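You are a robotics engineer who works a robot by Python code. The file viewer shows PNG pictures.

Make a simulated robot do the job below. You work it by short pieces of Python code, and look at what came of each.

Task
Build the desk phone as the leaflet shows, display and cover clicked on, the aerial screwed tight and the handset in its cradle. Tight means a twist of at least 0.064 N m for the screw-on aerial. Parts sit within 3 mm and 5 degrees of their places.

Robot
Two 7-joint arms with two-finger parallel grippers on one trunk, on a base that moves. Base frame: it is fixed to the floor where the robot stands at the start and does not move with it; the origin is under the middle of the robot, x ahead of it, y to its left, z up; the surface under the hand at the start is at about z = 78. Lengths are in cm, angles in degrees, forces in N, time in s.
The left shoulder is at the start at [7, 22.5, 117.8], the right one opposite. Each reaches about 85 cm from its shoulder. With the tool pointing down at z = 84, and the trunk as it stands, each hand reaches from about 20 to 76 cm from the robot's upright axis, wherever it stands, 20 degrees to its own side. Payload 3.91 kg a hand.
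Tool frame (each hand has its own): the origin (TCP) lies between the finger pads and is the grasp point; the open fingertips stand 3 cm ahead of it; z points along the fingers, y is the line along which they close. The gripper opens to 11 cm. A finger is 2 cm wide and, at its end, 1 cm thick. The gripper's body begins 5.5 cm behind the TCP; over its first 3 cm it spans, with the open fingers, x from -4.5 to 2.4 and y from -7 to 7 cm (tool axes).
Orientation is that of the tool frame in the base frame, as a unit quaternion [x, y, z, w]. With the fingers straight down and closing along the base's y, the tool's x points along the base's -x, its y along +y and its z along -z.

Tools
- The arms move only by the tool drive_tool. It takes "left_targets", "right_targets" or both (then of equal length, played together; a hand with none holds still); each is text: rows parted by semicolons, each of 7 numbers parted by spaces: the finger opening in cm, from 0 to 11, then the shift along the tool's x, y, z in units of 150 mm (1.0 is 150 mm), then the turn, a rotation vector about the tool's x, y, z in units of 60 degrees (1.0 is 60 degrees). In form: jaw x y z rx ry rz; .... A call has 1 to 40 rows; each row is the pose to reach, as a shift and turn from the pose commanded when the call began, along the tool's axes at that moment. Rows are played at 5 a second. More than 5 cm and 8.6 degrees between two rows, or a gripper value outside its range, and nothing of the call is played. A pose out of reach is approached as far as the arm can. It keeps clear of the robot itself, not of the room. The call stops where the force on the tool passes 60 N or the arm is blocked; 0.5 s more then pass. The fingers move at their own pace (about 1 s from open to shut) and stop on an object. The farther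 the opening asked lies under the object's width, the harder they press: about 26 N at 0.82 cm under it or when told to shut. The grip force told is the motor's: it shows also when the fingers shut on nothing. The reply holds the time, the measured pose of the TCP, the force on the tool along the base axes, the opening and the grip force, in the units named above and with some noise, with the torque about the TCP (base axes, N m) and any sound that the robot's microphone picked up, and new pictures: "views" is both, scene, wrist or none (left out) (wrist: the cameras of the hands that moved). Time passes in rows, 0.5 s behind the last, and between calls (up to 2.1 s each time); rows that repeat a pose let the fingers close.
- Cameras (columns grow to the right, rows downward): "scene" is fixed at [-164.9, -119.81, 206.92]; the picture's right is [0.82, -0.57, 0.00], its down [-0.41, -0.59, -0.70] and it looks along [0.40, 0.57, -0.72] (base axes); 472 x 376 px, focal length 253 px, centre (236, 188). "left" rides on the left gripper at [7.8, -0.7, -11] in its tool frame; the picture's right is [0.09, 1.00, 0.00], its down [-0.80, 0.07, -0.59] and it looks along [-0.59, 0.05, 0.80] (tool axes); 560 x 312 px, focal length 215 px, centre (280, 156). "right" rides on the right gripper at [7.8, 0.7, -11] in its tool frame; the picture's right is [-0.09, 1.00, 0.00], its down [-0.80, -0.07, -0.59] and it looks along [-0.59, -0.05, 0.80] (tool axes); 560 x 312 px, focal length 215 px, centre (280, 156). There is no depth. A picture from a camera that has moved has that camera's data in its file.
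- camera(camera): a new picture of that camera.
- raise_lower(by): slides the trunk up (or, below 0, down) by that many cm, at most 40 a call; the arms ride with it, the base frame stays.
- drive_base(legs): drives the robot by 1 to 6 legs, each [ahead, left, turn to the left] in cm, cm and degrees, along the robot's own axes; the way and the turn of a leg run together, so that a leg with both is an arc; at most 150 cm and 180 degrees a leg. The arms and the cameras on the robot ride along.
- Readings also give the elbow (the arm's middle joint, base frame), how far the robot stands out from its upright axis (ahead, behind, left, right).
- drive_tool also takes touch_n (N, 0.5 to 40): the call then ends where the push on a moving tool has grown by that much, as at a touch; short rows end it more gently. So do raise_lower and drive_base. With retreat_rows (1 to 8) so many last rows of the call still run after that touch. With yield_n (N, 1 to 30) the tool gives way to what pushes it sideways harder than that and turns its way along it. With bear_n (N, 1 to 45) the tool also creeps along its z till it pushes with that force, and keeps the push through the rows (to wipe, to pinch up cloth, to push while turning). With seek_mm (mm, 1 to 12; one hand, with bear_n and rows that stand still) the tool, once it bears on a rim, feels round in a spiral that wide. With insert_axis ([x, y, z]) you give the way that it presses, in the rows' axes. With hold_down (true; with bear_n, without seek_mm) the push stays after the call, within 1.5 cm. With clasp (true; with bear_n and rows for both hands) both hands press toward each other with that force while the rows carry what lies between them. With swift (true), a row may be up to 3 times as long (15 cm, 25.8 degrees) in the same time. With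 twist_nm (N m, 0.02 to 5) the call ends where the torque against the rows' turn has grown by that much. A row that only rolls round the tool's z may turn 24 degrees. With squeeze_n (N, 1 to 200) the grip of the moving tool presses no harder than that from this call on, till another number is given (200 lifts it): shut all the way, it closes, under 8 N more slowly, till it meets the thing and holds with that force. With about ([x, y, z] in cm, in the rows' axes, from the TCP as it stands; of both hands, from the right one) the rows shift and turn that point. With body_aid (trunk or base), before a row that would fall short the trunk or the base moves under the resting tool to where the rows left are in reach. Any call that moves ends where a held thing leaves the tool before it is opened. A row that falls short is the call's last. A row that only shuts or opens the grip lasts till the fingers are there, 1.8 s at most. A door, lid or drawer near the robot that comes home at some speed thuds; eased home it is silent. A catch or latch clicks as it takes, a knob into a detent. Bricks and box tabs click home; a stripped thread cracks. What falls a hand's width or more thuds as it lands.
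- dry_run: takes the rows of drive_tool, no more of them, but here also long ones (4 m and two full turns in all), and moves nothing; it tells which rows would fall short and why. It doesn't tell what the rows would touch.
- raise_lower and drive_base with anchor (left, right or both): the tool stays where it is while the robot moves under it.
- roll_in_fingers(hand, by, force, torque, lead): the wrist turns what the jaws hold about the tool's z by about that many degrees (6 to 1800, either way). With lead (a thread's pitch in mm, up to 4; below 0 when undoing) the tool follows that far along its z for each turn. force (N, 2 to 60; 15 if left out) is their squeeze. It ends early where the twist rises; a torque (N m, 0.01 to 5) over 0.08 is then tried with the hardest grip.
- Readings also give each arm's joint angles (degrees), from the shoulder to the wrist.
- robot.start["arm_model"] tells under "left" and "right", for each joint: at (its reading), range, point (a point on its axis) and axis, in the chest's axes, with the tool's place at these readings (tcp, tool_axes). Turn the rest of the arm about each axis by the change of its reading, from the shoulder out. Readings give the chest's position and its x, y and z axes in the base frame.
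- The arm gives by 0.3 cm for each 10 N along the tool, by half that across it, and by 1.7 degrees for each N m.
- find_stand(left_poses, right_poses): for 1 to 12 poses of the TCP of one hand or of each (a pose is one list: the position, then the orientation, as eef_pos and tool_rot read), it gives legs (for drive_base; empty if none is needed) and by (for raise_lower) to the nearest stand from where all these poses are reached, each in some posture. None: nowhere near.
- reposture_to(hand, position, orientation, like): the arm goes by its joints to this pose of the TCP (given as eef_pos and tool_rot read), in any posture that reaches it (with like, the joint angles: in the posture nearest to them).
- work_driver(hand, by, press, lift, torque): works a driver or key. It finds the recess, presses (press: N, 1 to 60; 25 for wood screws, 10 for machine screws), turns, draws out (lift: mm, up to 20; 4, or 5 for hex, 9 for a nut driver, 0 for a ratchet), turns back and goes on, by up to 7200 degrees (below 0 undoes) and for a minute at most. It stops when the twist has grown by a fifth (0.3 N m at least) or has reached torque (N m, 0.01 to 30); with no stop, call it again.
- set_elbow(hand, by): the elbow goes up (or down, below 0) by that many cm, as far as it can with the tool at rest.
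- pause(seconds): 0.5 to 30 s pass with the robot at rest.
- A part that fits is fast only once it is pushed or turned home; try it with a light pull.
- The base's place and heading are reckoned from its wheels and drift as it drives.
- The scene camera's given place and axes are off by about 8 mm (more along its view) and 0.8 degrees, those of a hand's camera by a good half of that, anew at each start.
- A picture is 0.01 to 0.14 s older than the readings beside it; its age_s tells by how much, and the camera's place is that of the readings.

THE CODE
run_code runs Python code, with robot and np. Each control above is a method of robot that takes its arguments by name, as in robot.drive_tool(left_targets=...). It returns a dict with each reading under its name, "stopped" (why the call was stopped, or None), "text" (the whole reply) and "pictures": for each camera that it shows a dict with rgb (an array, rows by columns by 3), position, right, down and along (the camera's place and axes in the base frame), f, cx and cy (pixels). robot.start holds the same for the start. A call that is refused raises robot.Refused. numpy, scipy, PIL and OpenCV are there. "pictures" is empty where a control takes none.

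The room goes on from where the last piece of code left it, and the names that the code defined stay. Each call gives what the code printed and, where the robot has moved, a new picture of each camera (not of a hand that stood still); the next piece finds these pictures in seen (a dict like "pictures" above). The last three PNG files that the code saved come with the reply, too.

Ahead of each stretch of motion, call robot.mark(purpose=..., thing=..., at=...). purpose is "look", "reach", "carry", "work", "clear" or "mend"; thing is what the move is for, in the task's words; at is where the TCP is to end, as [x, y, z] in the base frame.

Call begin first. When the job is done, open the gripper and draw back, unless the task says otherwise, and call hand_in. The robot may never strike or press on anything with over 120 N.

Request:
begin()

```text
The code runs in /workdir/runs/start0.
t: 0.0
left_eef_pos: [52.63, 2.98, 106.81]
left_tool_rot: [0.0, 1.0, 0.001, 0.0]
left_force: [-0.5, 0.5, 0.3]
left_ft_torque: [-0.04, -0.01, -0.01]
left_opening: 10.98
left_grip_force: 0.2
left_joint angles: [123.1, 8.3, -111.1, 75.8, -83.7, 35.3, 153.3]
left_elbow: [32.64, 25.1, 133.5]
right_eef_pos: [37.56, -34.72, 109.68]
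right_tool_rot: [0.0, 1.0, 0.0, -0.001]
right_force: [-0.5, -0.1, -0.4]
right_ft_torque: [-0.01, 0.01, -0.02]
right_opening: 10.99
right_grip_force: 0.1
right_joint angles: [-3.1, 127.4, 19.7, 119.3, -81.9, 39.3, 130.0]
right_elbow: [9.63, -45.82, 136.59]
trunk travel left (down, up): [-67.3, 26.7]
robot x, y, heading: [-0.03, -0.35, -0.0]
stands out: [57.7, 26.5, 32.3, 54.3]
chest position: [0.4, -0.16, 117.79]
chest axes: [[1.0, 0.0, -0.0037], [0.0, 1.0, 0.0015], [0.0037, -0.0015, 1.0]]
at 0 s; pictures: scene, right, left
```

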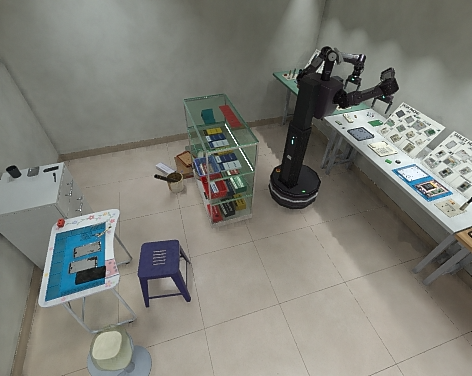

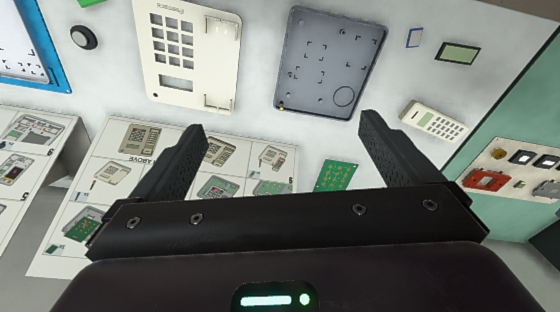

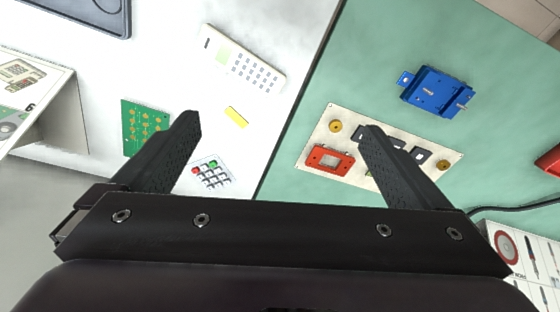

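```python
import cv2, os
from PIL import Image
print(robot.start.keys())
for k,p in robot.start['pictures'].items():
    print(k,{a:b for a,b in p.items() if a!='rgb'})
def up(p,name,s=3,box=None,rot=False):
    im=Image.fromarray(np.asarray(p['rgb'] if isinstance(p,dict) else p).astype(np.uint8))
    if box: im=im.crop(box)
    im=im.resize((int(im.width*s),int(im.height*s)),Image.LANCZOS)
    if rot: im=im.rotate(180)
    im.save(name)
P=robot.start['pictures']
up(P['scene'],'s.png',6,(270,30,472,260))
up(P['right'],'r.png',3,rot=True)
up(P['left'],'l.png',3,rot=True)
print(robot.start['arm_model'])
print([a for a in dir(robot) if not a.startswith('_')])
```

```text
dict_keys(['stopped', 'text', 't', 'left_eef_pos', 'left_tool_rot', 'left_force', 'left_ft_torque', 'left_opening', 'left_grip_force', 'left_joint angles', 'left_elbow', 'right_eef_pos', 'right_tool_rot', 'right_force', 'right_ft_torque', 'right_opening', 'right_grip_force', 'right_joint angles', 'right_elbow', 'trunk travel left (down, up)', 'robot x, y, heading', 'stands out', 'chest position', 'chest axes', 'pictures', 'arm_model'])
scene {'position': array([-164.9 , -119.81,  206.92]), 'right': array([ 0.8195, -0.573 ,  0.    ]), 'down': array([-0.4103, -0.5868, -0.6981]), 'along': array([ 0.4   ,  0.5722, -0.716 ]), 'f': 253.4, 'cx': 236.0, 'cy': 188.0, 'age_s': 0.051}
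right {'position': array([ 29.87, -34.07, 120.76]), 'right': array([0.0878, 0.9961, 0.0015]), 'down': array([ 0.8022, -0.0716,  0.5927]), 'along': array([ 0.5905, -0.0508, -0.8054]), 'f': 214.8, 'cx': 280.0, 'cy': 156.0, 'age_s': 0.027}
left {'position': array([ 44.7 ,   2.24, 117.93]), 'right': array([-0.0874,  0.9961,  0.0012]), 'down': array([0.801 , 0.0695, 0.5946]), 'along': array([ 0.5923,  0.0529, -0.8039]), 'f': 214.8, 'cx': 280.0, 'cy': 156.0, 'age_s': 0.023}
{'left': {'at': [123.13, 8.31, -111.06, 75.82, -83.68, 35.31, 153.35], 'range': [[-66.0, 170.0], [-23.0, 147.0], [-147.0, 147.0], [2.0, 144.0], [-84.0, 84.0], [-115.0, 115.0], [-172.0, 172.0]], 'point': [[6.56, 15.68, 0.02], [6.56, 22.68, 0.01], [14.0, 23.99, 4.9], [31.98, 25.19, 15.87], [47.77, 1.41, 14.62], [51.69, 3.35, 8.52], [51.73, 3.33, 3.02]], 'axis': [[0.0, -1.0, 0.0015], [-0.5496, 0.0013, 0.8354], [-0.8267, -0.1453, -0.5436], [0.4695, 0.3544, -0.8087], [-0.7255, -0.3672, -0.5821], [-0.4485, 0.8938, -0.0048], [-0.0067, 0.0021, 1.0]], 'slides': [False, False, False, False, False, False, False], 'tcp': [51.82, 3.31, -10.48], 'tool_axes': [[-1.0, 0.0001, -0.0067], [0.0001, 1.0, -0.0021], [0.0067, -0.0021, -1.0]]}, 'right': {'at': [-3.06, 127.37, 19.74, 119.34, -81.9, 39.28, 130.02], 'range': [[-66.0, 170.0], [-23.0, 147.0], [-147.0, 147.0], [2.0, 144.0], [-84.0, 84.0], [-115.0, 115.0], [-172.0, 172.0]], 'point': [[6.56, -15.32, 0.07], [6.56, -22.32, 0.08], [6.83, -29.47, 5.54], [9.37, -45.73, 18.74], [33.62, -30.72, 17.03], [36.72, -34.37, 11.25], [36.75, -34.38, 5.75]], 'axis': [[0.0, -1.0, 0.0015], [-0.9988, 0.0001, 0.0496], [0.0301, -0.7939, 0.6074], [-0.3003, 0.5724, 0.763], [0.4934, -0.5914, 0.6378], [0.7658, 0.643, 0.0037], [0.0067, -0.0022, -1.0]], 'slides': [False, False, False, False, False,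 False, False], 'tcp': [36.84, -34.41, -7.75], 'tool_axes': [[-1.0, 0.0, -0.0067], [0.0, 1.0, -0.0022], [0.0067, -0.0022, -1.0]]}}
['Refused', 'start']
at 0 s; pictures: s.png, r.png, l.png
```

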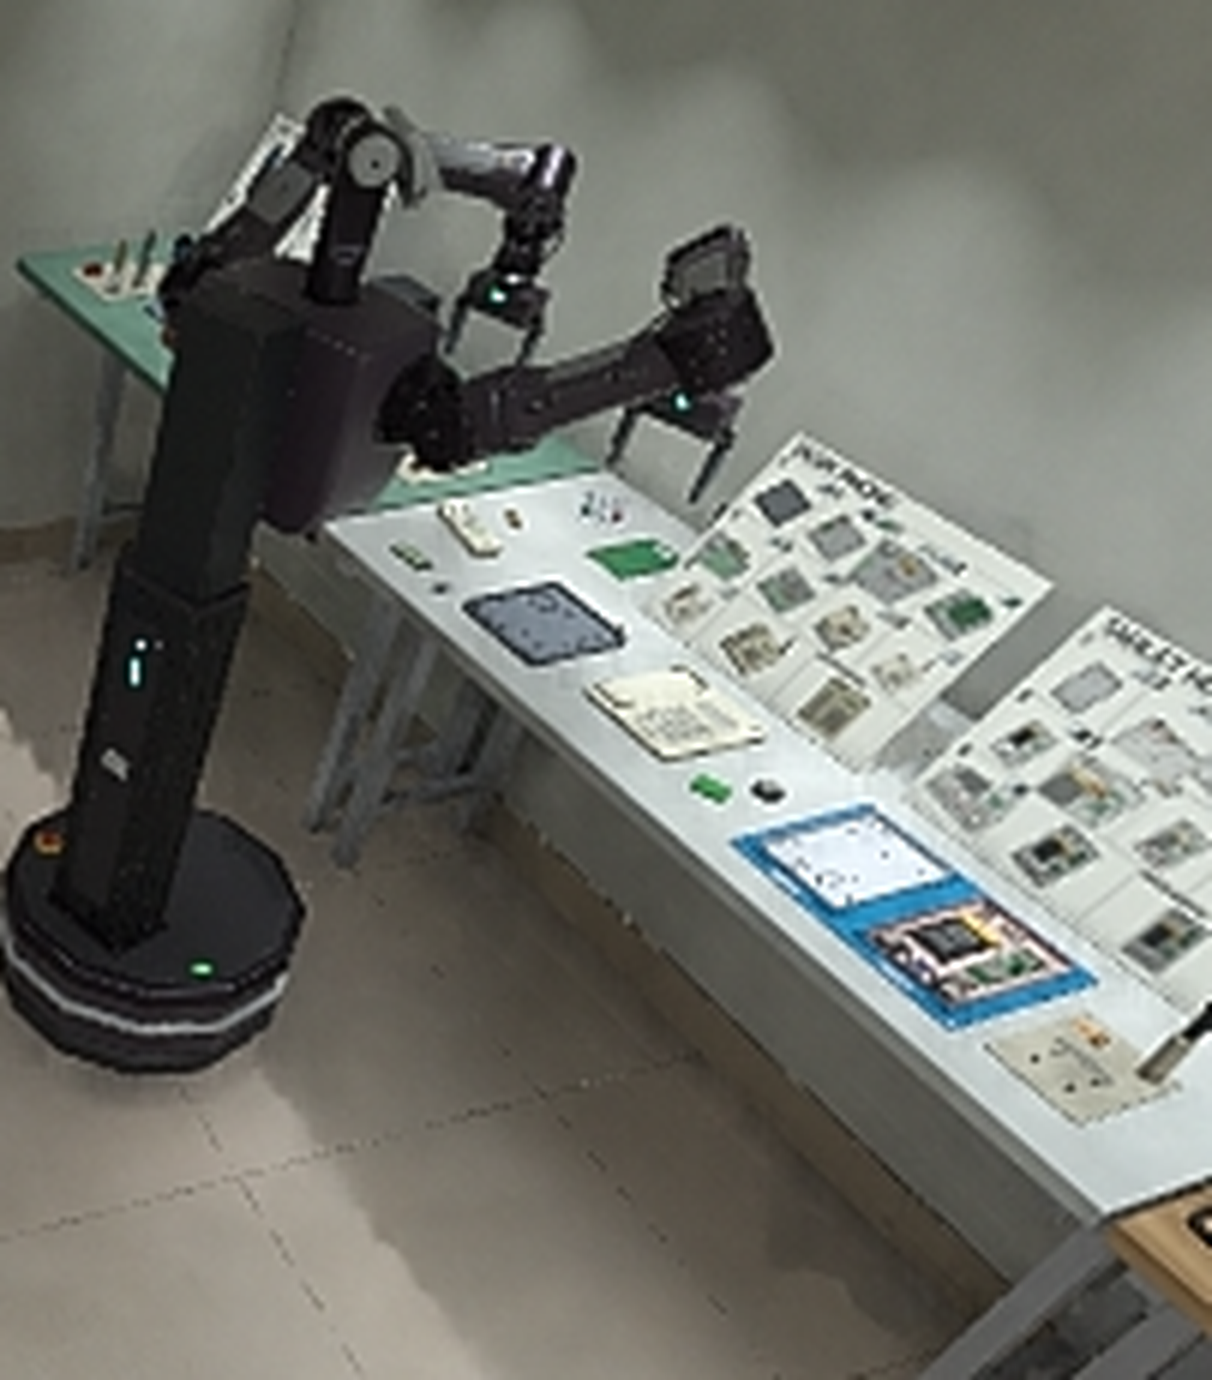

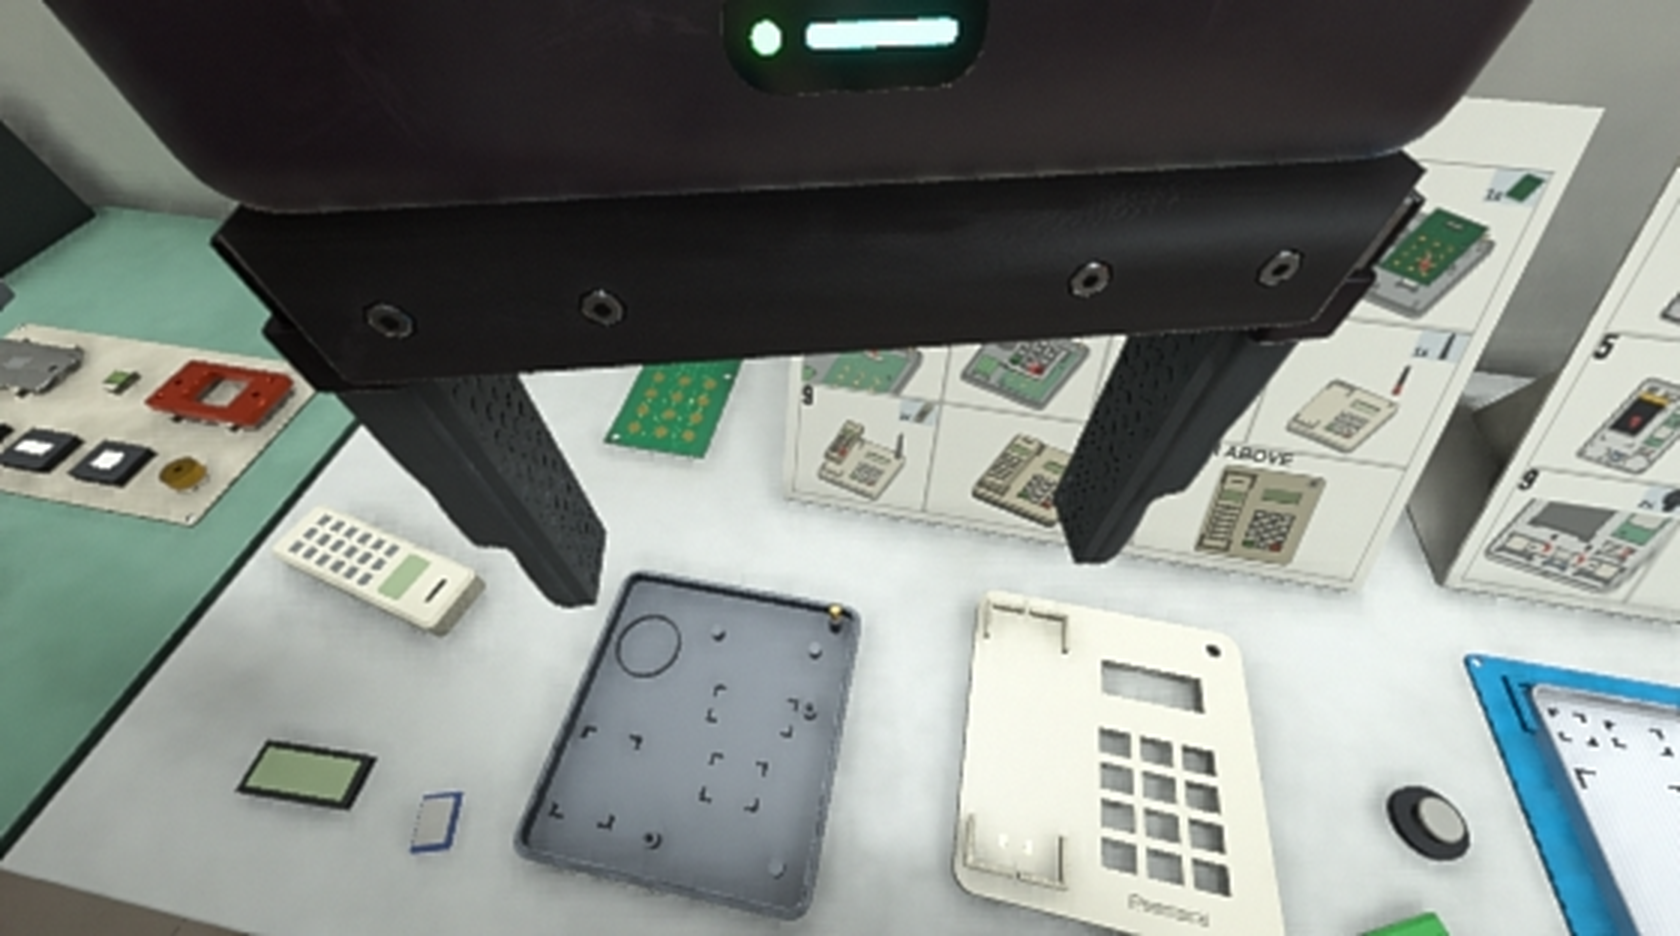

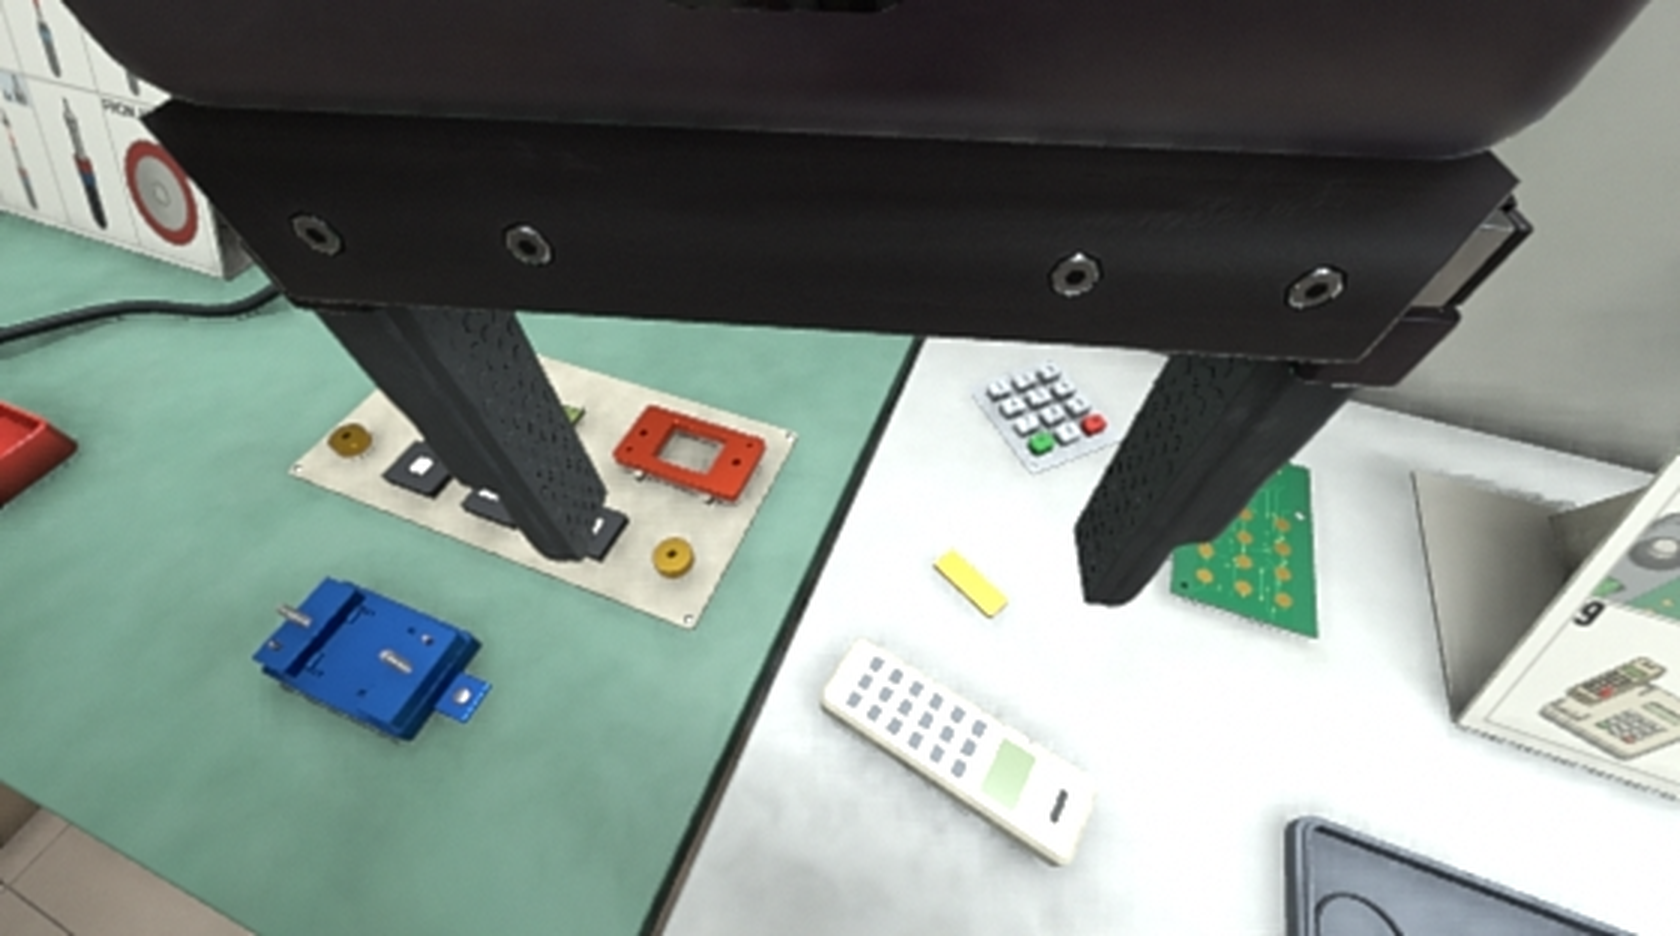

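```python
from scipy.spatial.transform import Rotation as Rot, Slerp
def proj(p,X):
    X=np.asarray(X,float); d=X-p['position']
    z=d@p['along']
    return np.stack([p['cx']+p['f']*(d@p['right'])/z, p['cy']+p['f']*(d@p['down'])/z],-1)
def ray(p,u,v):
    d=p['along']+p['right']*(u-p['cx'])/p['f']+p['down']*(v-p['cy'])/p['f']
    return d/np.linalg.norm(d)
def hit(p,u,v,z):
    d=ray(p,u,v); return p['position']+d*(z-p['position'][2])/d[2]
def ortho(p,x0,x1,y0,y1,z,ppc=20,name=None,grid=5,gamma=1):
    # image: up = +x, left = +y
    H=int((x1-x0)*ppc);W=int((y1-y0)*ppc)
    xs=x1-(np.arange(H)+.5)/ppc; ys=y1-(np.arange(W)+.5)/ppc
    X=np.stack(list(np.meshgrid(xs,ys,indexing='ij'))+[np.full((H,W),z)],-1)
    uv=proj(p,X).astype(np.float32)-0.5
    im=cv2.remap(np.asarray(p['rgb']).astype(np.float32),uv[...,0],uv[...,1],cv2.INTER_CUBIC)
    im=(255*(np.clip(im,0,255)/255)**gamma).astype(np.uint8)
    if grid:
        ov=im.copy()
        for x in np.arange(np.ceil(x0/grid)*grid,x1,grid):
            r=int((x1-x)*ppc); cv2.line(ov,(0,r),(W,r),(255,0,0),1)
        for y in np.arange(np.ceil(y0/grid)*grid,y1,grid):
            c=int((y1-y)*ppc); cv2.line(ov,(c,0),(c,H),(255,0,0),1)
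        im=cv2.addWeighted(im,.75,ov,.25,0)
        for x in np.arange(np.ceil(x0/grid)*grid,x1,grid):
            r=int((x1-x)*ppc); cv2.putText(im,'%g'%x,(2,r-2),0,.45,(255,0,0),1)
        for y in np.arange(np.ceil(y0/grid)*grid,y1,grid):
            c=int((y1-y)*ppc); cv2.putText(im,'%g'%y,(c+2,12),0,.45,(255,0,0),1)
    if name: Image.fromarray(im).save(name)
    return im
def snap(cam,n=6):
    ps=[robot.camera(camera=cam)['pictures'][cam] for _ in range(n)]
    p=dict(ps[-1]); p['rgb']=np.mean([q['rgb'].astype(np.float32) for q in ps],0)
    for k in ['position','right','down','along']:
        p[k]=np.mean([q[k] for q in ps],0)
    return p
r=robot.camera(camera='right'); print(r['text']); print(r.keys())
S0=snap('scene',10); R0=snap('right'); L0=snap('left')
print(robot.camera(camera='right')['text'])
ortho(R0,20,80,-80,10,78,18,'r.png')
ortho(L0,20,90,-50,30,78,18,'l.png')
up(S0,'s.png',10,(330,90,460,180))
```

```text
taken
dict_keys(['stopped', 'text', 'taken', 'pictures'])
taken
at 0 s; pictures: r.png, l.png, s.png
```

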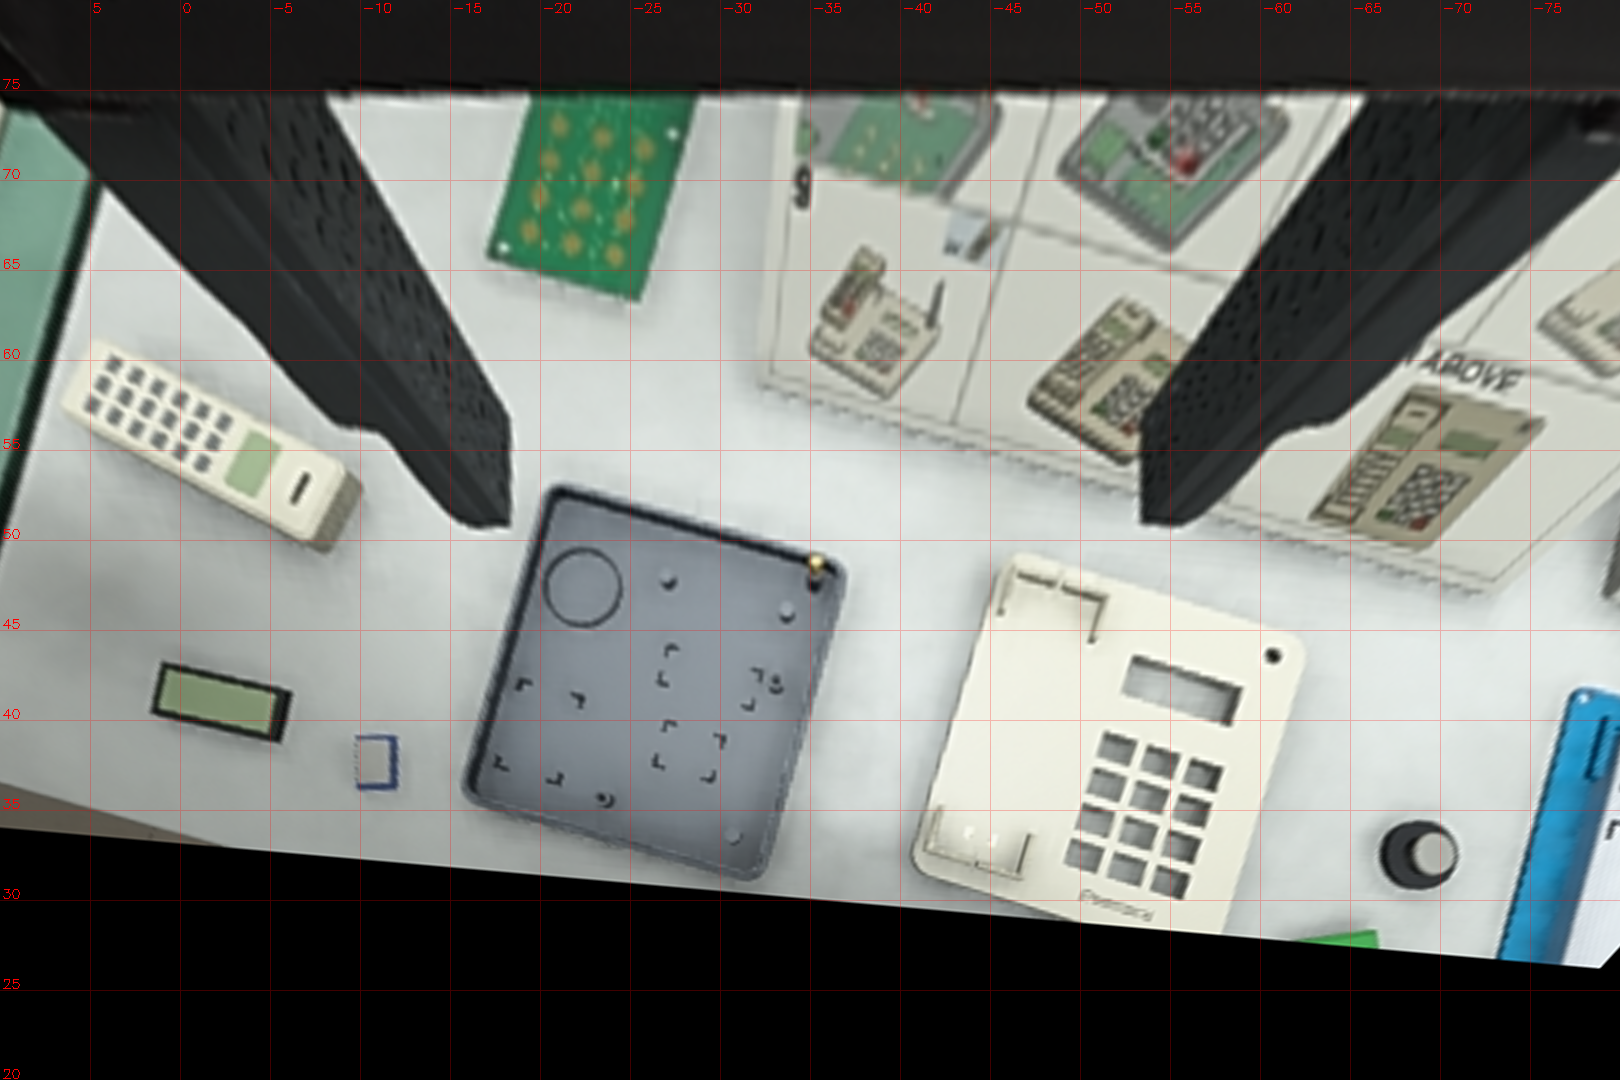

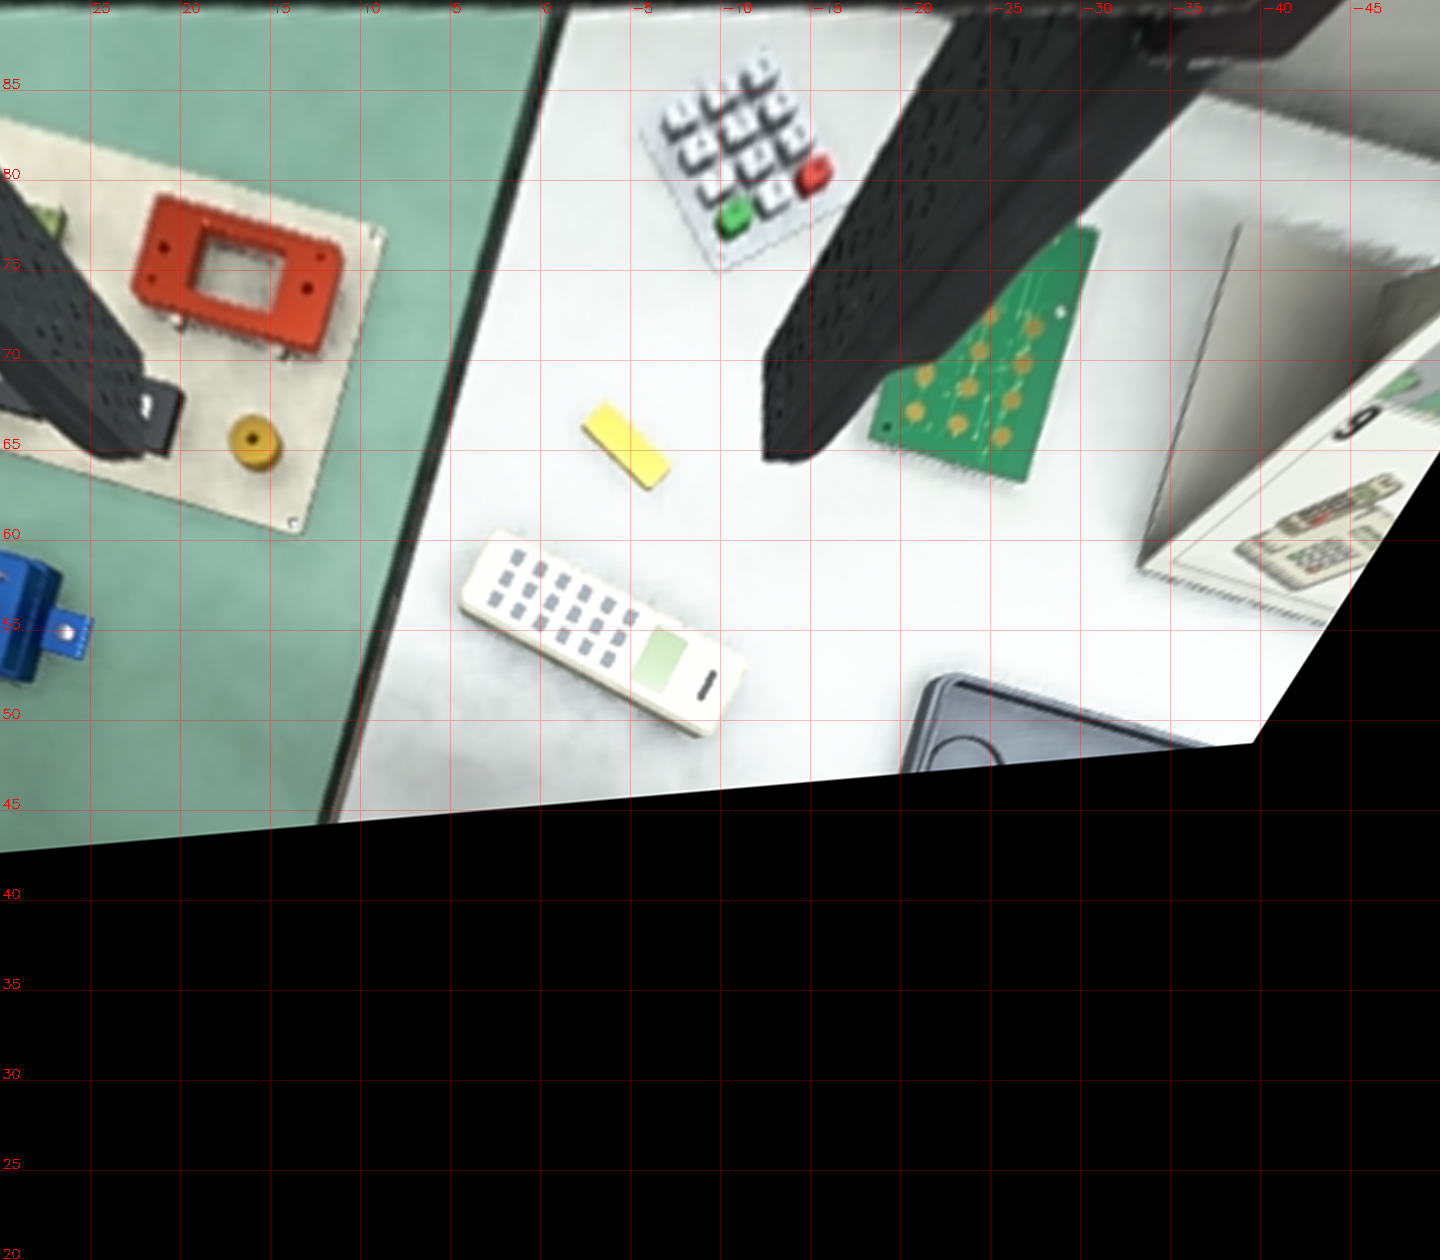

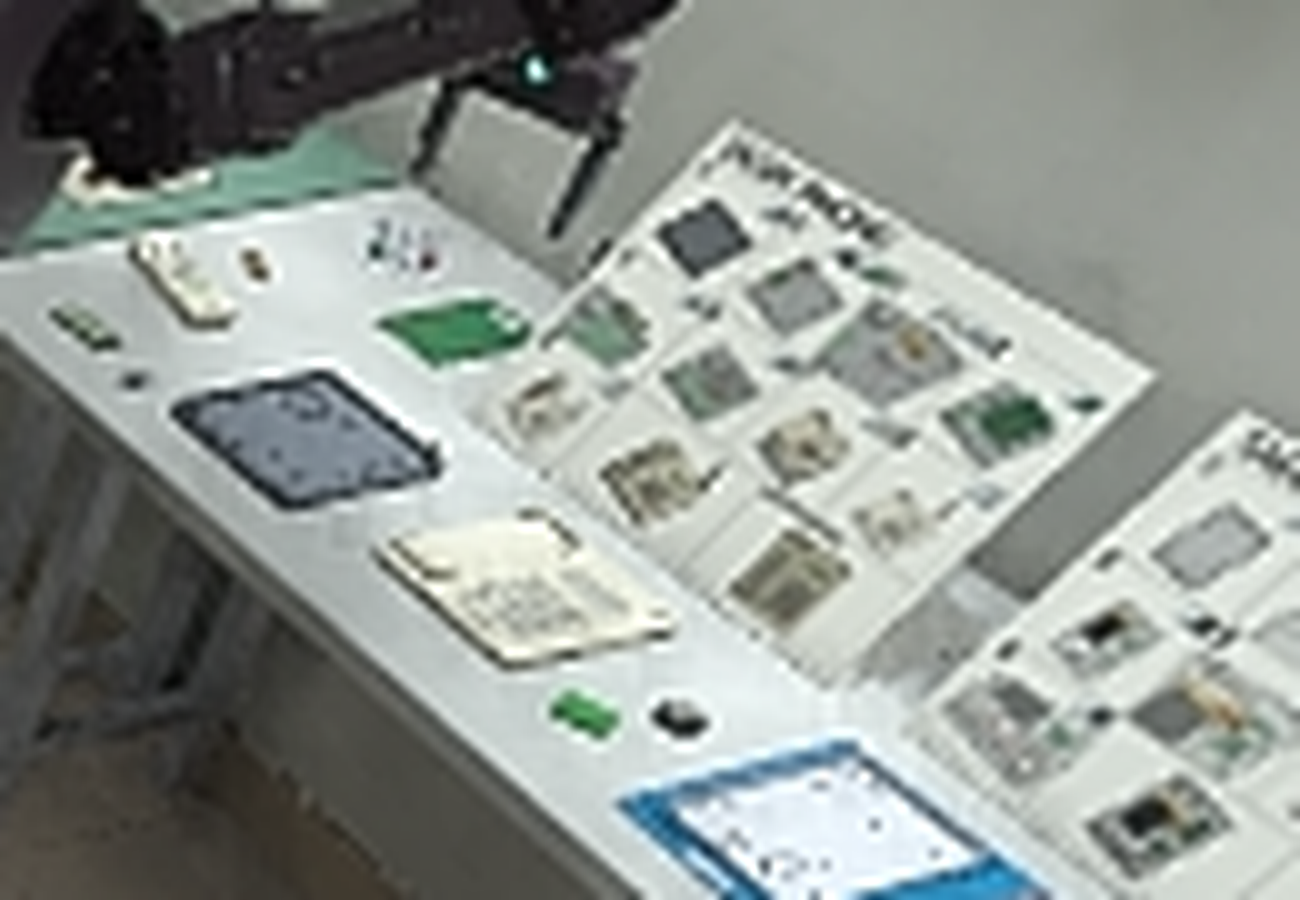

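```python
def tri(obs):
    A=np.zeros((3,3));b=np.zeros(3)
    for p,u,v in obs:
        d=ray(p,u,v);M=np.eye(3)-np.outer(d,d);A+=M;b+=M@p['position']
    X=np.linalg.solve(A,b)
    return X,[np.round(proj(p,X)-[u,v],1) for p,u,v in obs]
np.set_printoptions(precision=2,suppress=True)
print('TR',tri([(S0,445.7,127.5),(R0,560-1605/3,312-108/3)]))
print('BR',tri([(S0,413.5,159),(R0,560-1360/3,312-592/3)]))
print('BL',tri([(L0,560-1455/3,312-722/3),(R0,560-787/3,312-497/3)]))
print('pcb corner',tri([(L0,560-1317/3,312-637/3),(R0,560-706/3,312-458/3)]))
print('handset slot',tri([(L0,560-1059/3,312-805/3),(R0,560-436/3,312-590/3)]))
up(S0,'s.png',20,(360,100,410,140))
up(L0,'l.png',8,(110,90,270,210),rot=True)
print(hit(S0,387,118.5,78),hit(S0,370.3,114.5,78),hit(S0,355.6,116.4,78))
```

```text
TR (array([ 59.  , -74.66, 104.12]), [array([ 1.6, -2. ]), array([  5.8, -12.1])])
BR (array([ 45.72, -71.78,  77.4 ]), [array([ 2.3, -1. ]), array([ 4.8, -6.5])])
BL (array([ 58.12, -32.36,  79.01]), [array([ 0.1, -0.3]), array([-0. ,  0.2])])
pcb corner (array([ 62.55, -25.99,  79.17]), [array([ 0.3, -0.9]), array([-0.1,  0.7])])
handset slot (array([51.43, -8.47, 80.79]), [array([ 0.1, -0.2]), array([-0.1,  0.2])])
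[ 81.09 -23.54  78.  ] [74.44 -9.67 78.  ] [59.45 -3.61 78.  ]
at 0 s; pictures: s.png, l.png
```

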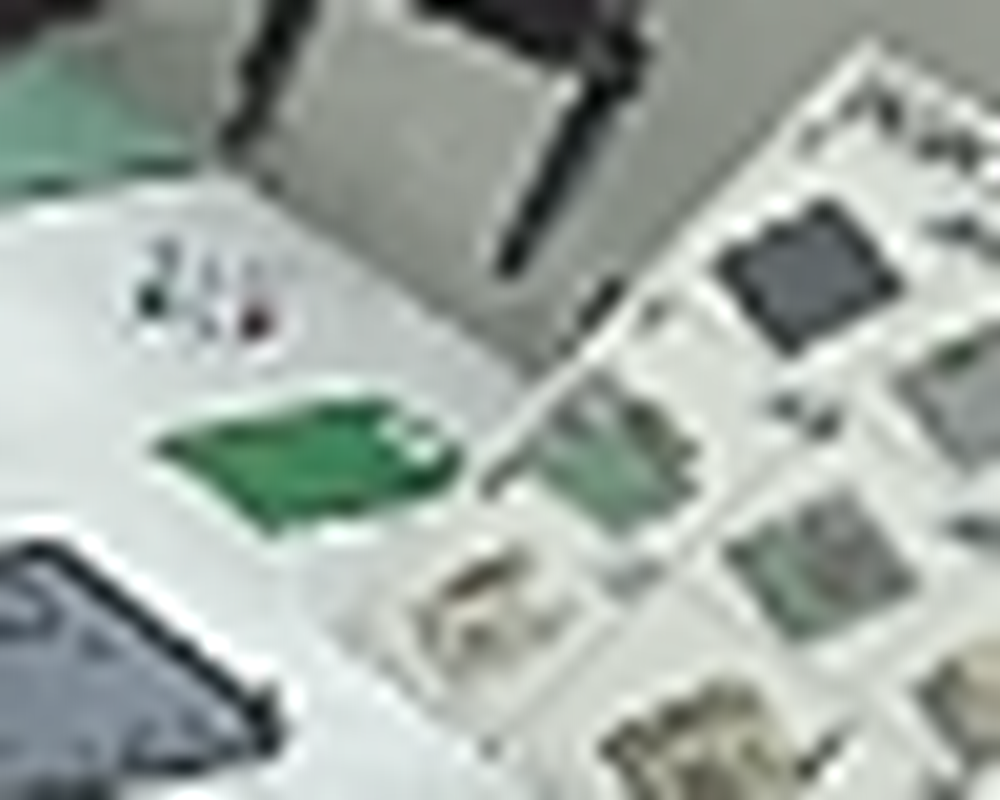

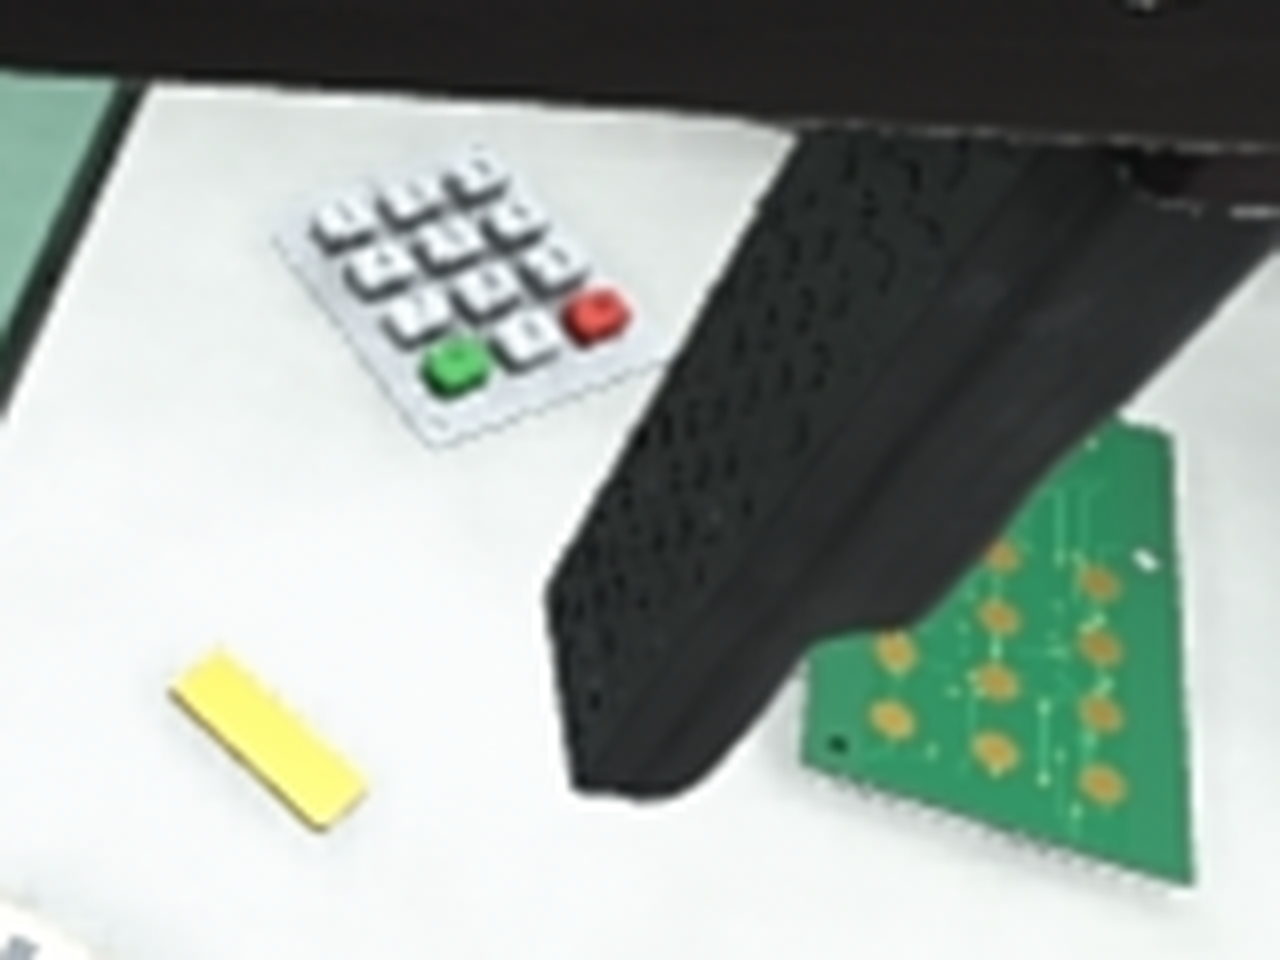

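```python
last=dict(robot.start)
LOG=[]
def upd(r):
    for k,v in r.items():
        if k not in('pictures',): last[k]=v
    LOG.append({k:v for k,v in r.items() if k!='pictures'})
    return r
def pose(h): return np.array(last[h+'_eef_pos'],float),Rot.from_quat(last[h+'_tool_rot'])
DOWN=Rot.from_quat([0,1,0,0])
def ori(yaw=0,tilt=0,roll=0):
    # yaw about base z; tilt>0 swings the fingers forward (away from the camera side)
    return Rot.from_euler('z',yaw,degrees=True)*Rot.from_euler('y',-tilt,degrees=True)*Rot.from_euler('x',roll,degrees=True)*DOWN
def ytr(R):
    e=(R*DOWN.inv()).as_euler('ZYX',degrees=True); return np.array([e[0],-e[1],e[2]])
def plan(h,wps,v=3.5,w=7.5,n=None,blend=2.0,ease=True):
    # wps: list of (pos,R,jaw); returns list of (pos,R,jaw) rows
    p0,R0_=pose(h); j0=JAW[h]
    Ps=[p0];Rs=[R0_];Js=[j0]
    for p,R,j in wps:
        Ps.append(Ps[-1] if p is None else np.array(p,float));Rs.append(Rs[-1] if R is None else R);Js.append(Js[-1] if j is None else j)
    T=[0]
    for i in range(1,len(Ps)):
        T.append(T[-1]+max(np.linalg.norm(Ps[i]-Ps[i-1])/v,np.degrees((Rs[i-1].inv()*Rs[i]).magnitude())/w,1e-3))
    tot=T[-1]
    if n is None: n=max(1,int(np.ceil(tot+(1.2 if ease and tot>0.6 else 0))))
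    wts=np.ones(n)
    if ease and n>=3: wts[0]=.45;wts[-1]=.35
    ts=np.clip(np.cumsum(wts)/wts.sum()*tot,0,tot)
    sl=Slerp(T,Rot.concatenate(Rs));Ps=np.array(Ps)
    return [(np.array([np.interp(t,T,Ps[:,k]) for k in range(3)]),sl(t),float(np.interp(t,T,Js))) for t in ts]
def rows(h,pl):
    p0,R0_=pose(h);out=[]
    for p,R,j in pl:
        d=R0_.inv().apply(p-p0)/15; rv=np.degrees((R0_.inv()*R).as_rotvec())/60
        out.append('%.3f '%j+' '.join('%.5f'%a for a in list(d)+list(rv)))
    return '; '.join(out)
JAW={'left':11.,'right':11.}
def rep(h,r=None):
    p,R=pose(h)
    print(h,'t',last['t'],'pos',p,'ytr',ytr(R),'F',last[h+'_force'],'T',last[h+'_ft_torque'],'open',last[h+'_opening'],'grip',last[h+'_grip_force'],'stop',last['stopped'])
    if r is not None:
        known=('t:','left_','right_','trunk','robot x','stands','chest','at ')
        ex=[l for l in r['text'].split('\n') if not l.startswith(known)]
        if ex: print('   >>',' | '.join(ex))
def move(h,wps,v=3.5,w=7.5,n=None,hold=0,dry=False,ease=True,quiet=False,**kw):
    pl=plan(h,wps,v,w,n,ease=ease); pl+= [pl[-1]]*hold
    if dry:
        r=robot.dry_run(**{h+'_targets':rows(h,pl)}); print(len(pl),r['text']); return r
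    r=upd(robot.drive_tool(**{h+'_targets':rows(h,pl)},**kw)); JAW[h]=pl[-1][2]
    if not quiet: rep(h,r)
    return r
BL=np.array([58.5,-32.4,78.3]);BR=np.array([47,-73.3,78.3])
ex=(BR-BL)/np.linalg.norm(BR-BL); eb=np.array([-ex[1],ex[0],0])
d=ray(R0,560-1605/3,312-108/3); s=((BR-R0['position'])@ex)/(d@ex); TR=R0['position']+s*d
eu=(TR-BR)/np.linalg.norm(TR-BR); print(TR,np.linalg.norm(TR-BR),eu,np.degrees(np.arccos(eu[2])))
nrm=np.cross(ex,eu); print(nrm)
C=(BL+BR)/2+eu*np.linalg.norm(TR-BR)*0.6
cam=C+nrm*25
yaw=np.degrees(np.arctan2(eb[1],eb[0])); tilt=np.degrees(np.arccos(nrm[2]))-21
Rl=ori(yaw,tilt); tcp=cam-Rl.apply([7.8,.7,-11]); print(yaw,tilt,tcp)
move('right',[(tcp,Rl,11)],dry=True)
```

```text
[ 61.69 -77.43 104.55] 30.361903568806174 [ 0.48 -0.14  0.86] 30.171588234601625
[-0.83  0.23  0.5 ]
-15.704580916219788 38.82841176539838 [ 53.06 -53.66 102.94]
9 every row is in reach
at 0 s; pictures: scene
```

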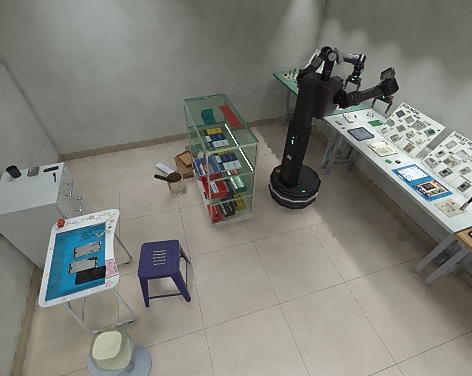

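```python
robot.mark(purpose='look',thing='leaflet',at=[float(a) for a in tcp])
r=move('right',[(tcp,Rl,11)])
R1=snap('right',8)
def leaf(p,name,u0=0,u1=42.5,v0=0,v1=30.4,ppc=40):
    us=u0+(np.arange(int((u1-u0)*ppc))+.5)/ppc; vs=v1-(np.arange(int((v1-v0)*ppc))+.5)/ppc
    X=BL+vs[:,None,None]*eu+us[None,:,None]*ex
    uv=proj(p,X).astype(np.float32)-.5
    im=cv2.remap(p['rgb'].astype(np.float32),uv[...,0],uv[...,1],cv2.INTER_LANCZOS4)
    Image.fromarray(np.clip(im,0,255).astype(np.uint8)).save(name)
leaf(R1,'a.png')
leaf(R1,'b.png',10,33,17,29,70)
```

```text
right t 3.1 pos [ 53.09 -53.45 103.02] ytr [-15.65  38.83  -0.21] F [0.3, 0.5, -1.1] T [0.01, 0.01, 0.0] open 10.99 grip 0.0 stop None
   >> right joints allow a turn about the tool's z of: [70.0, -320.0]
at 3 s; pictures: scene, right, a.png, b.png
```

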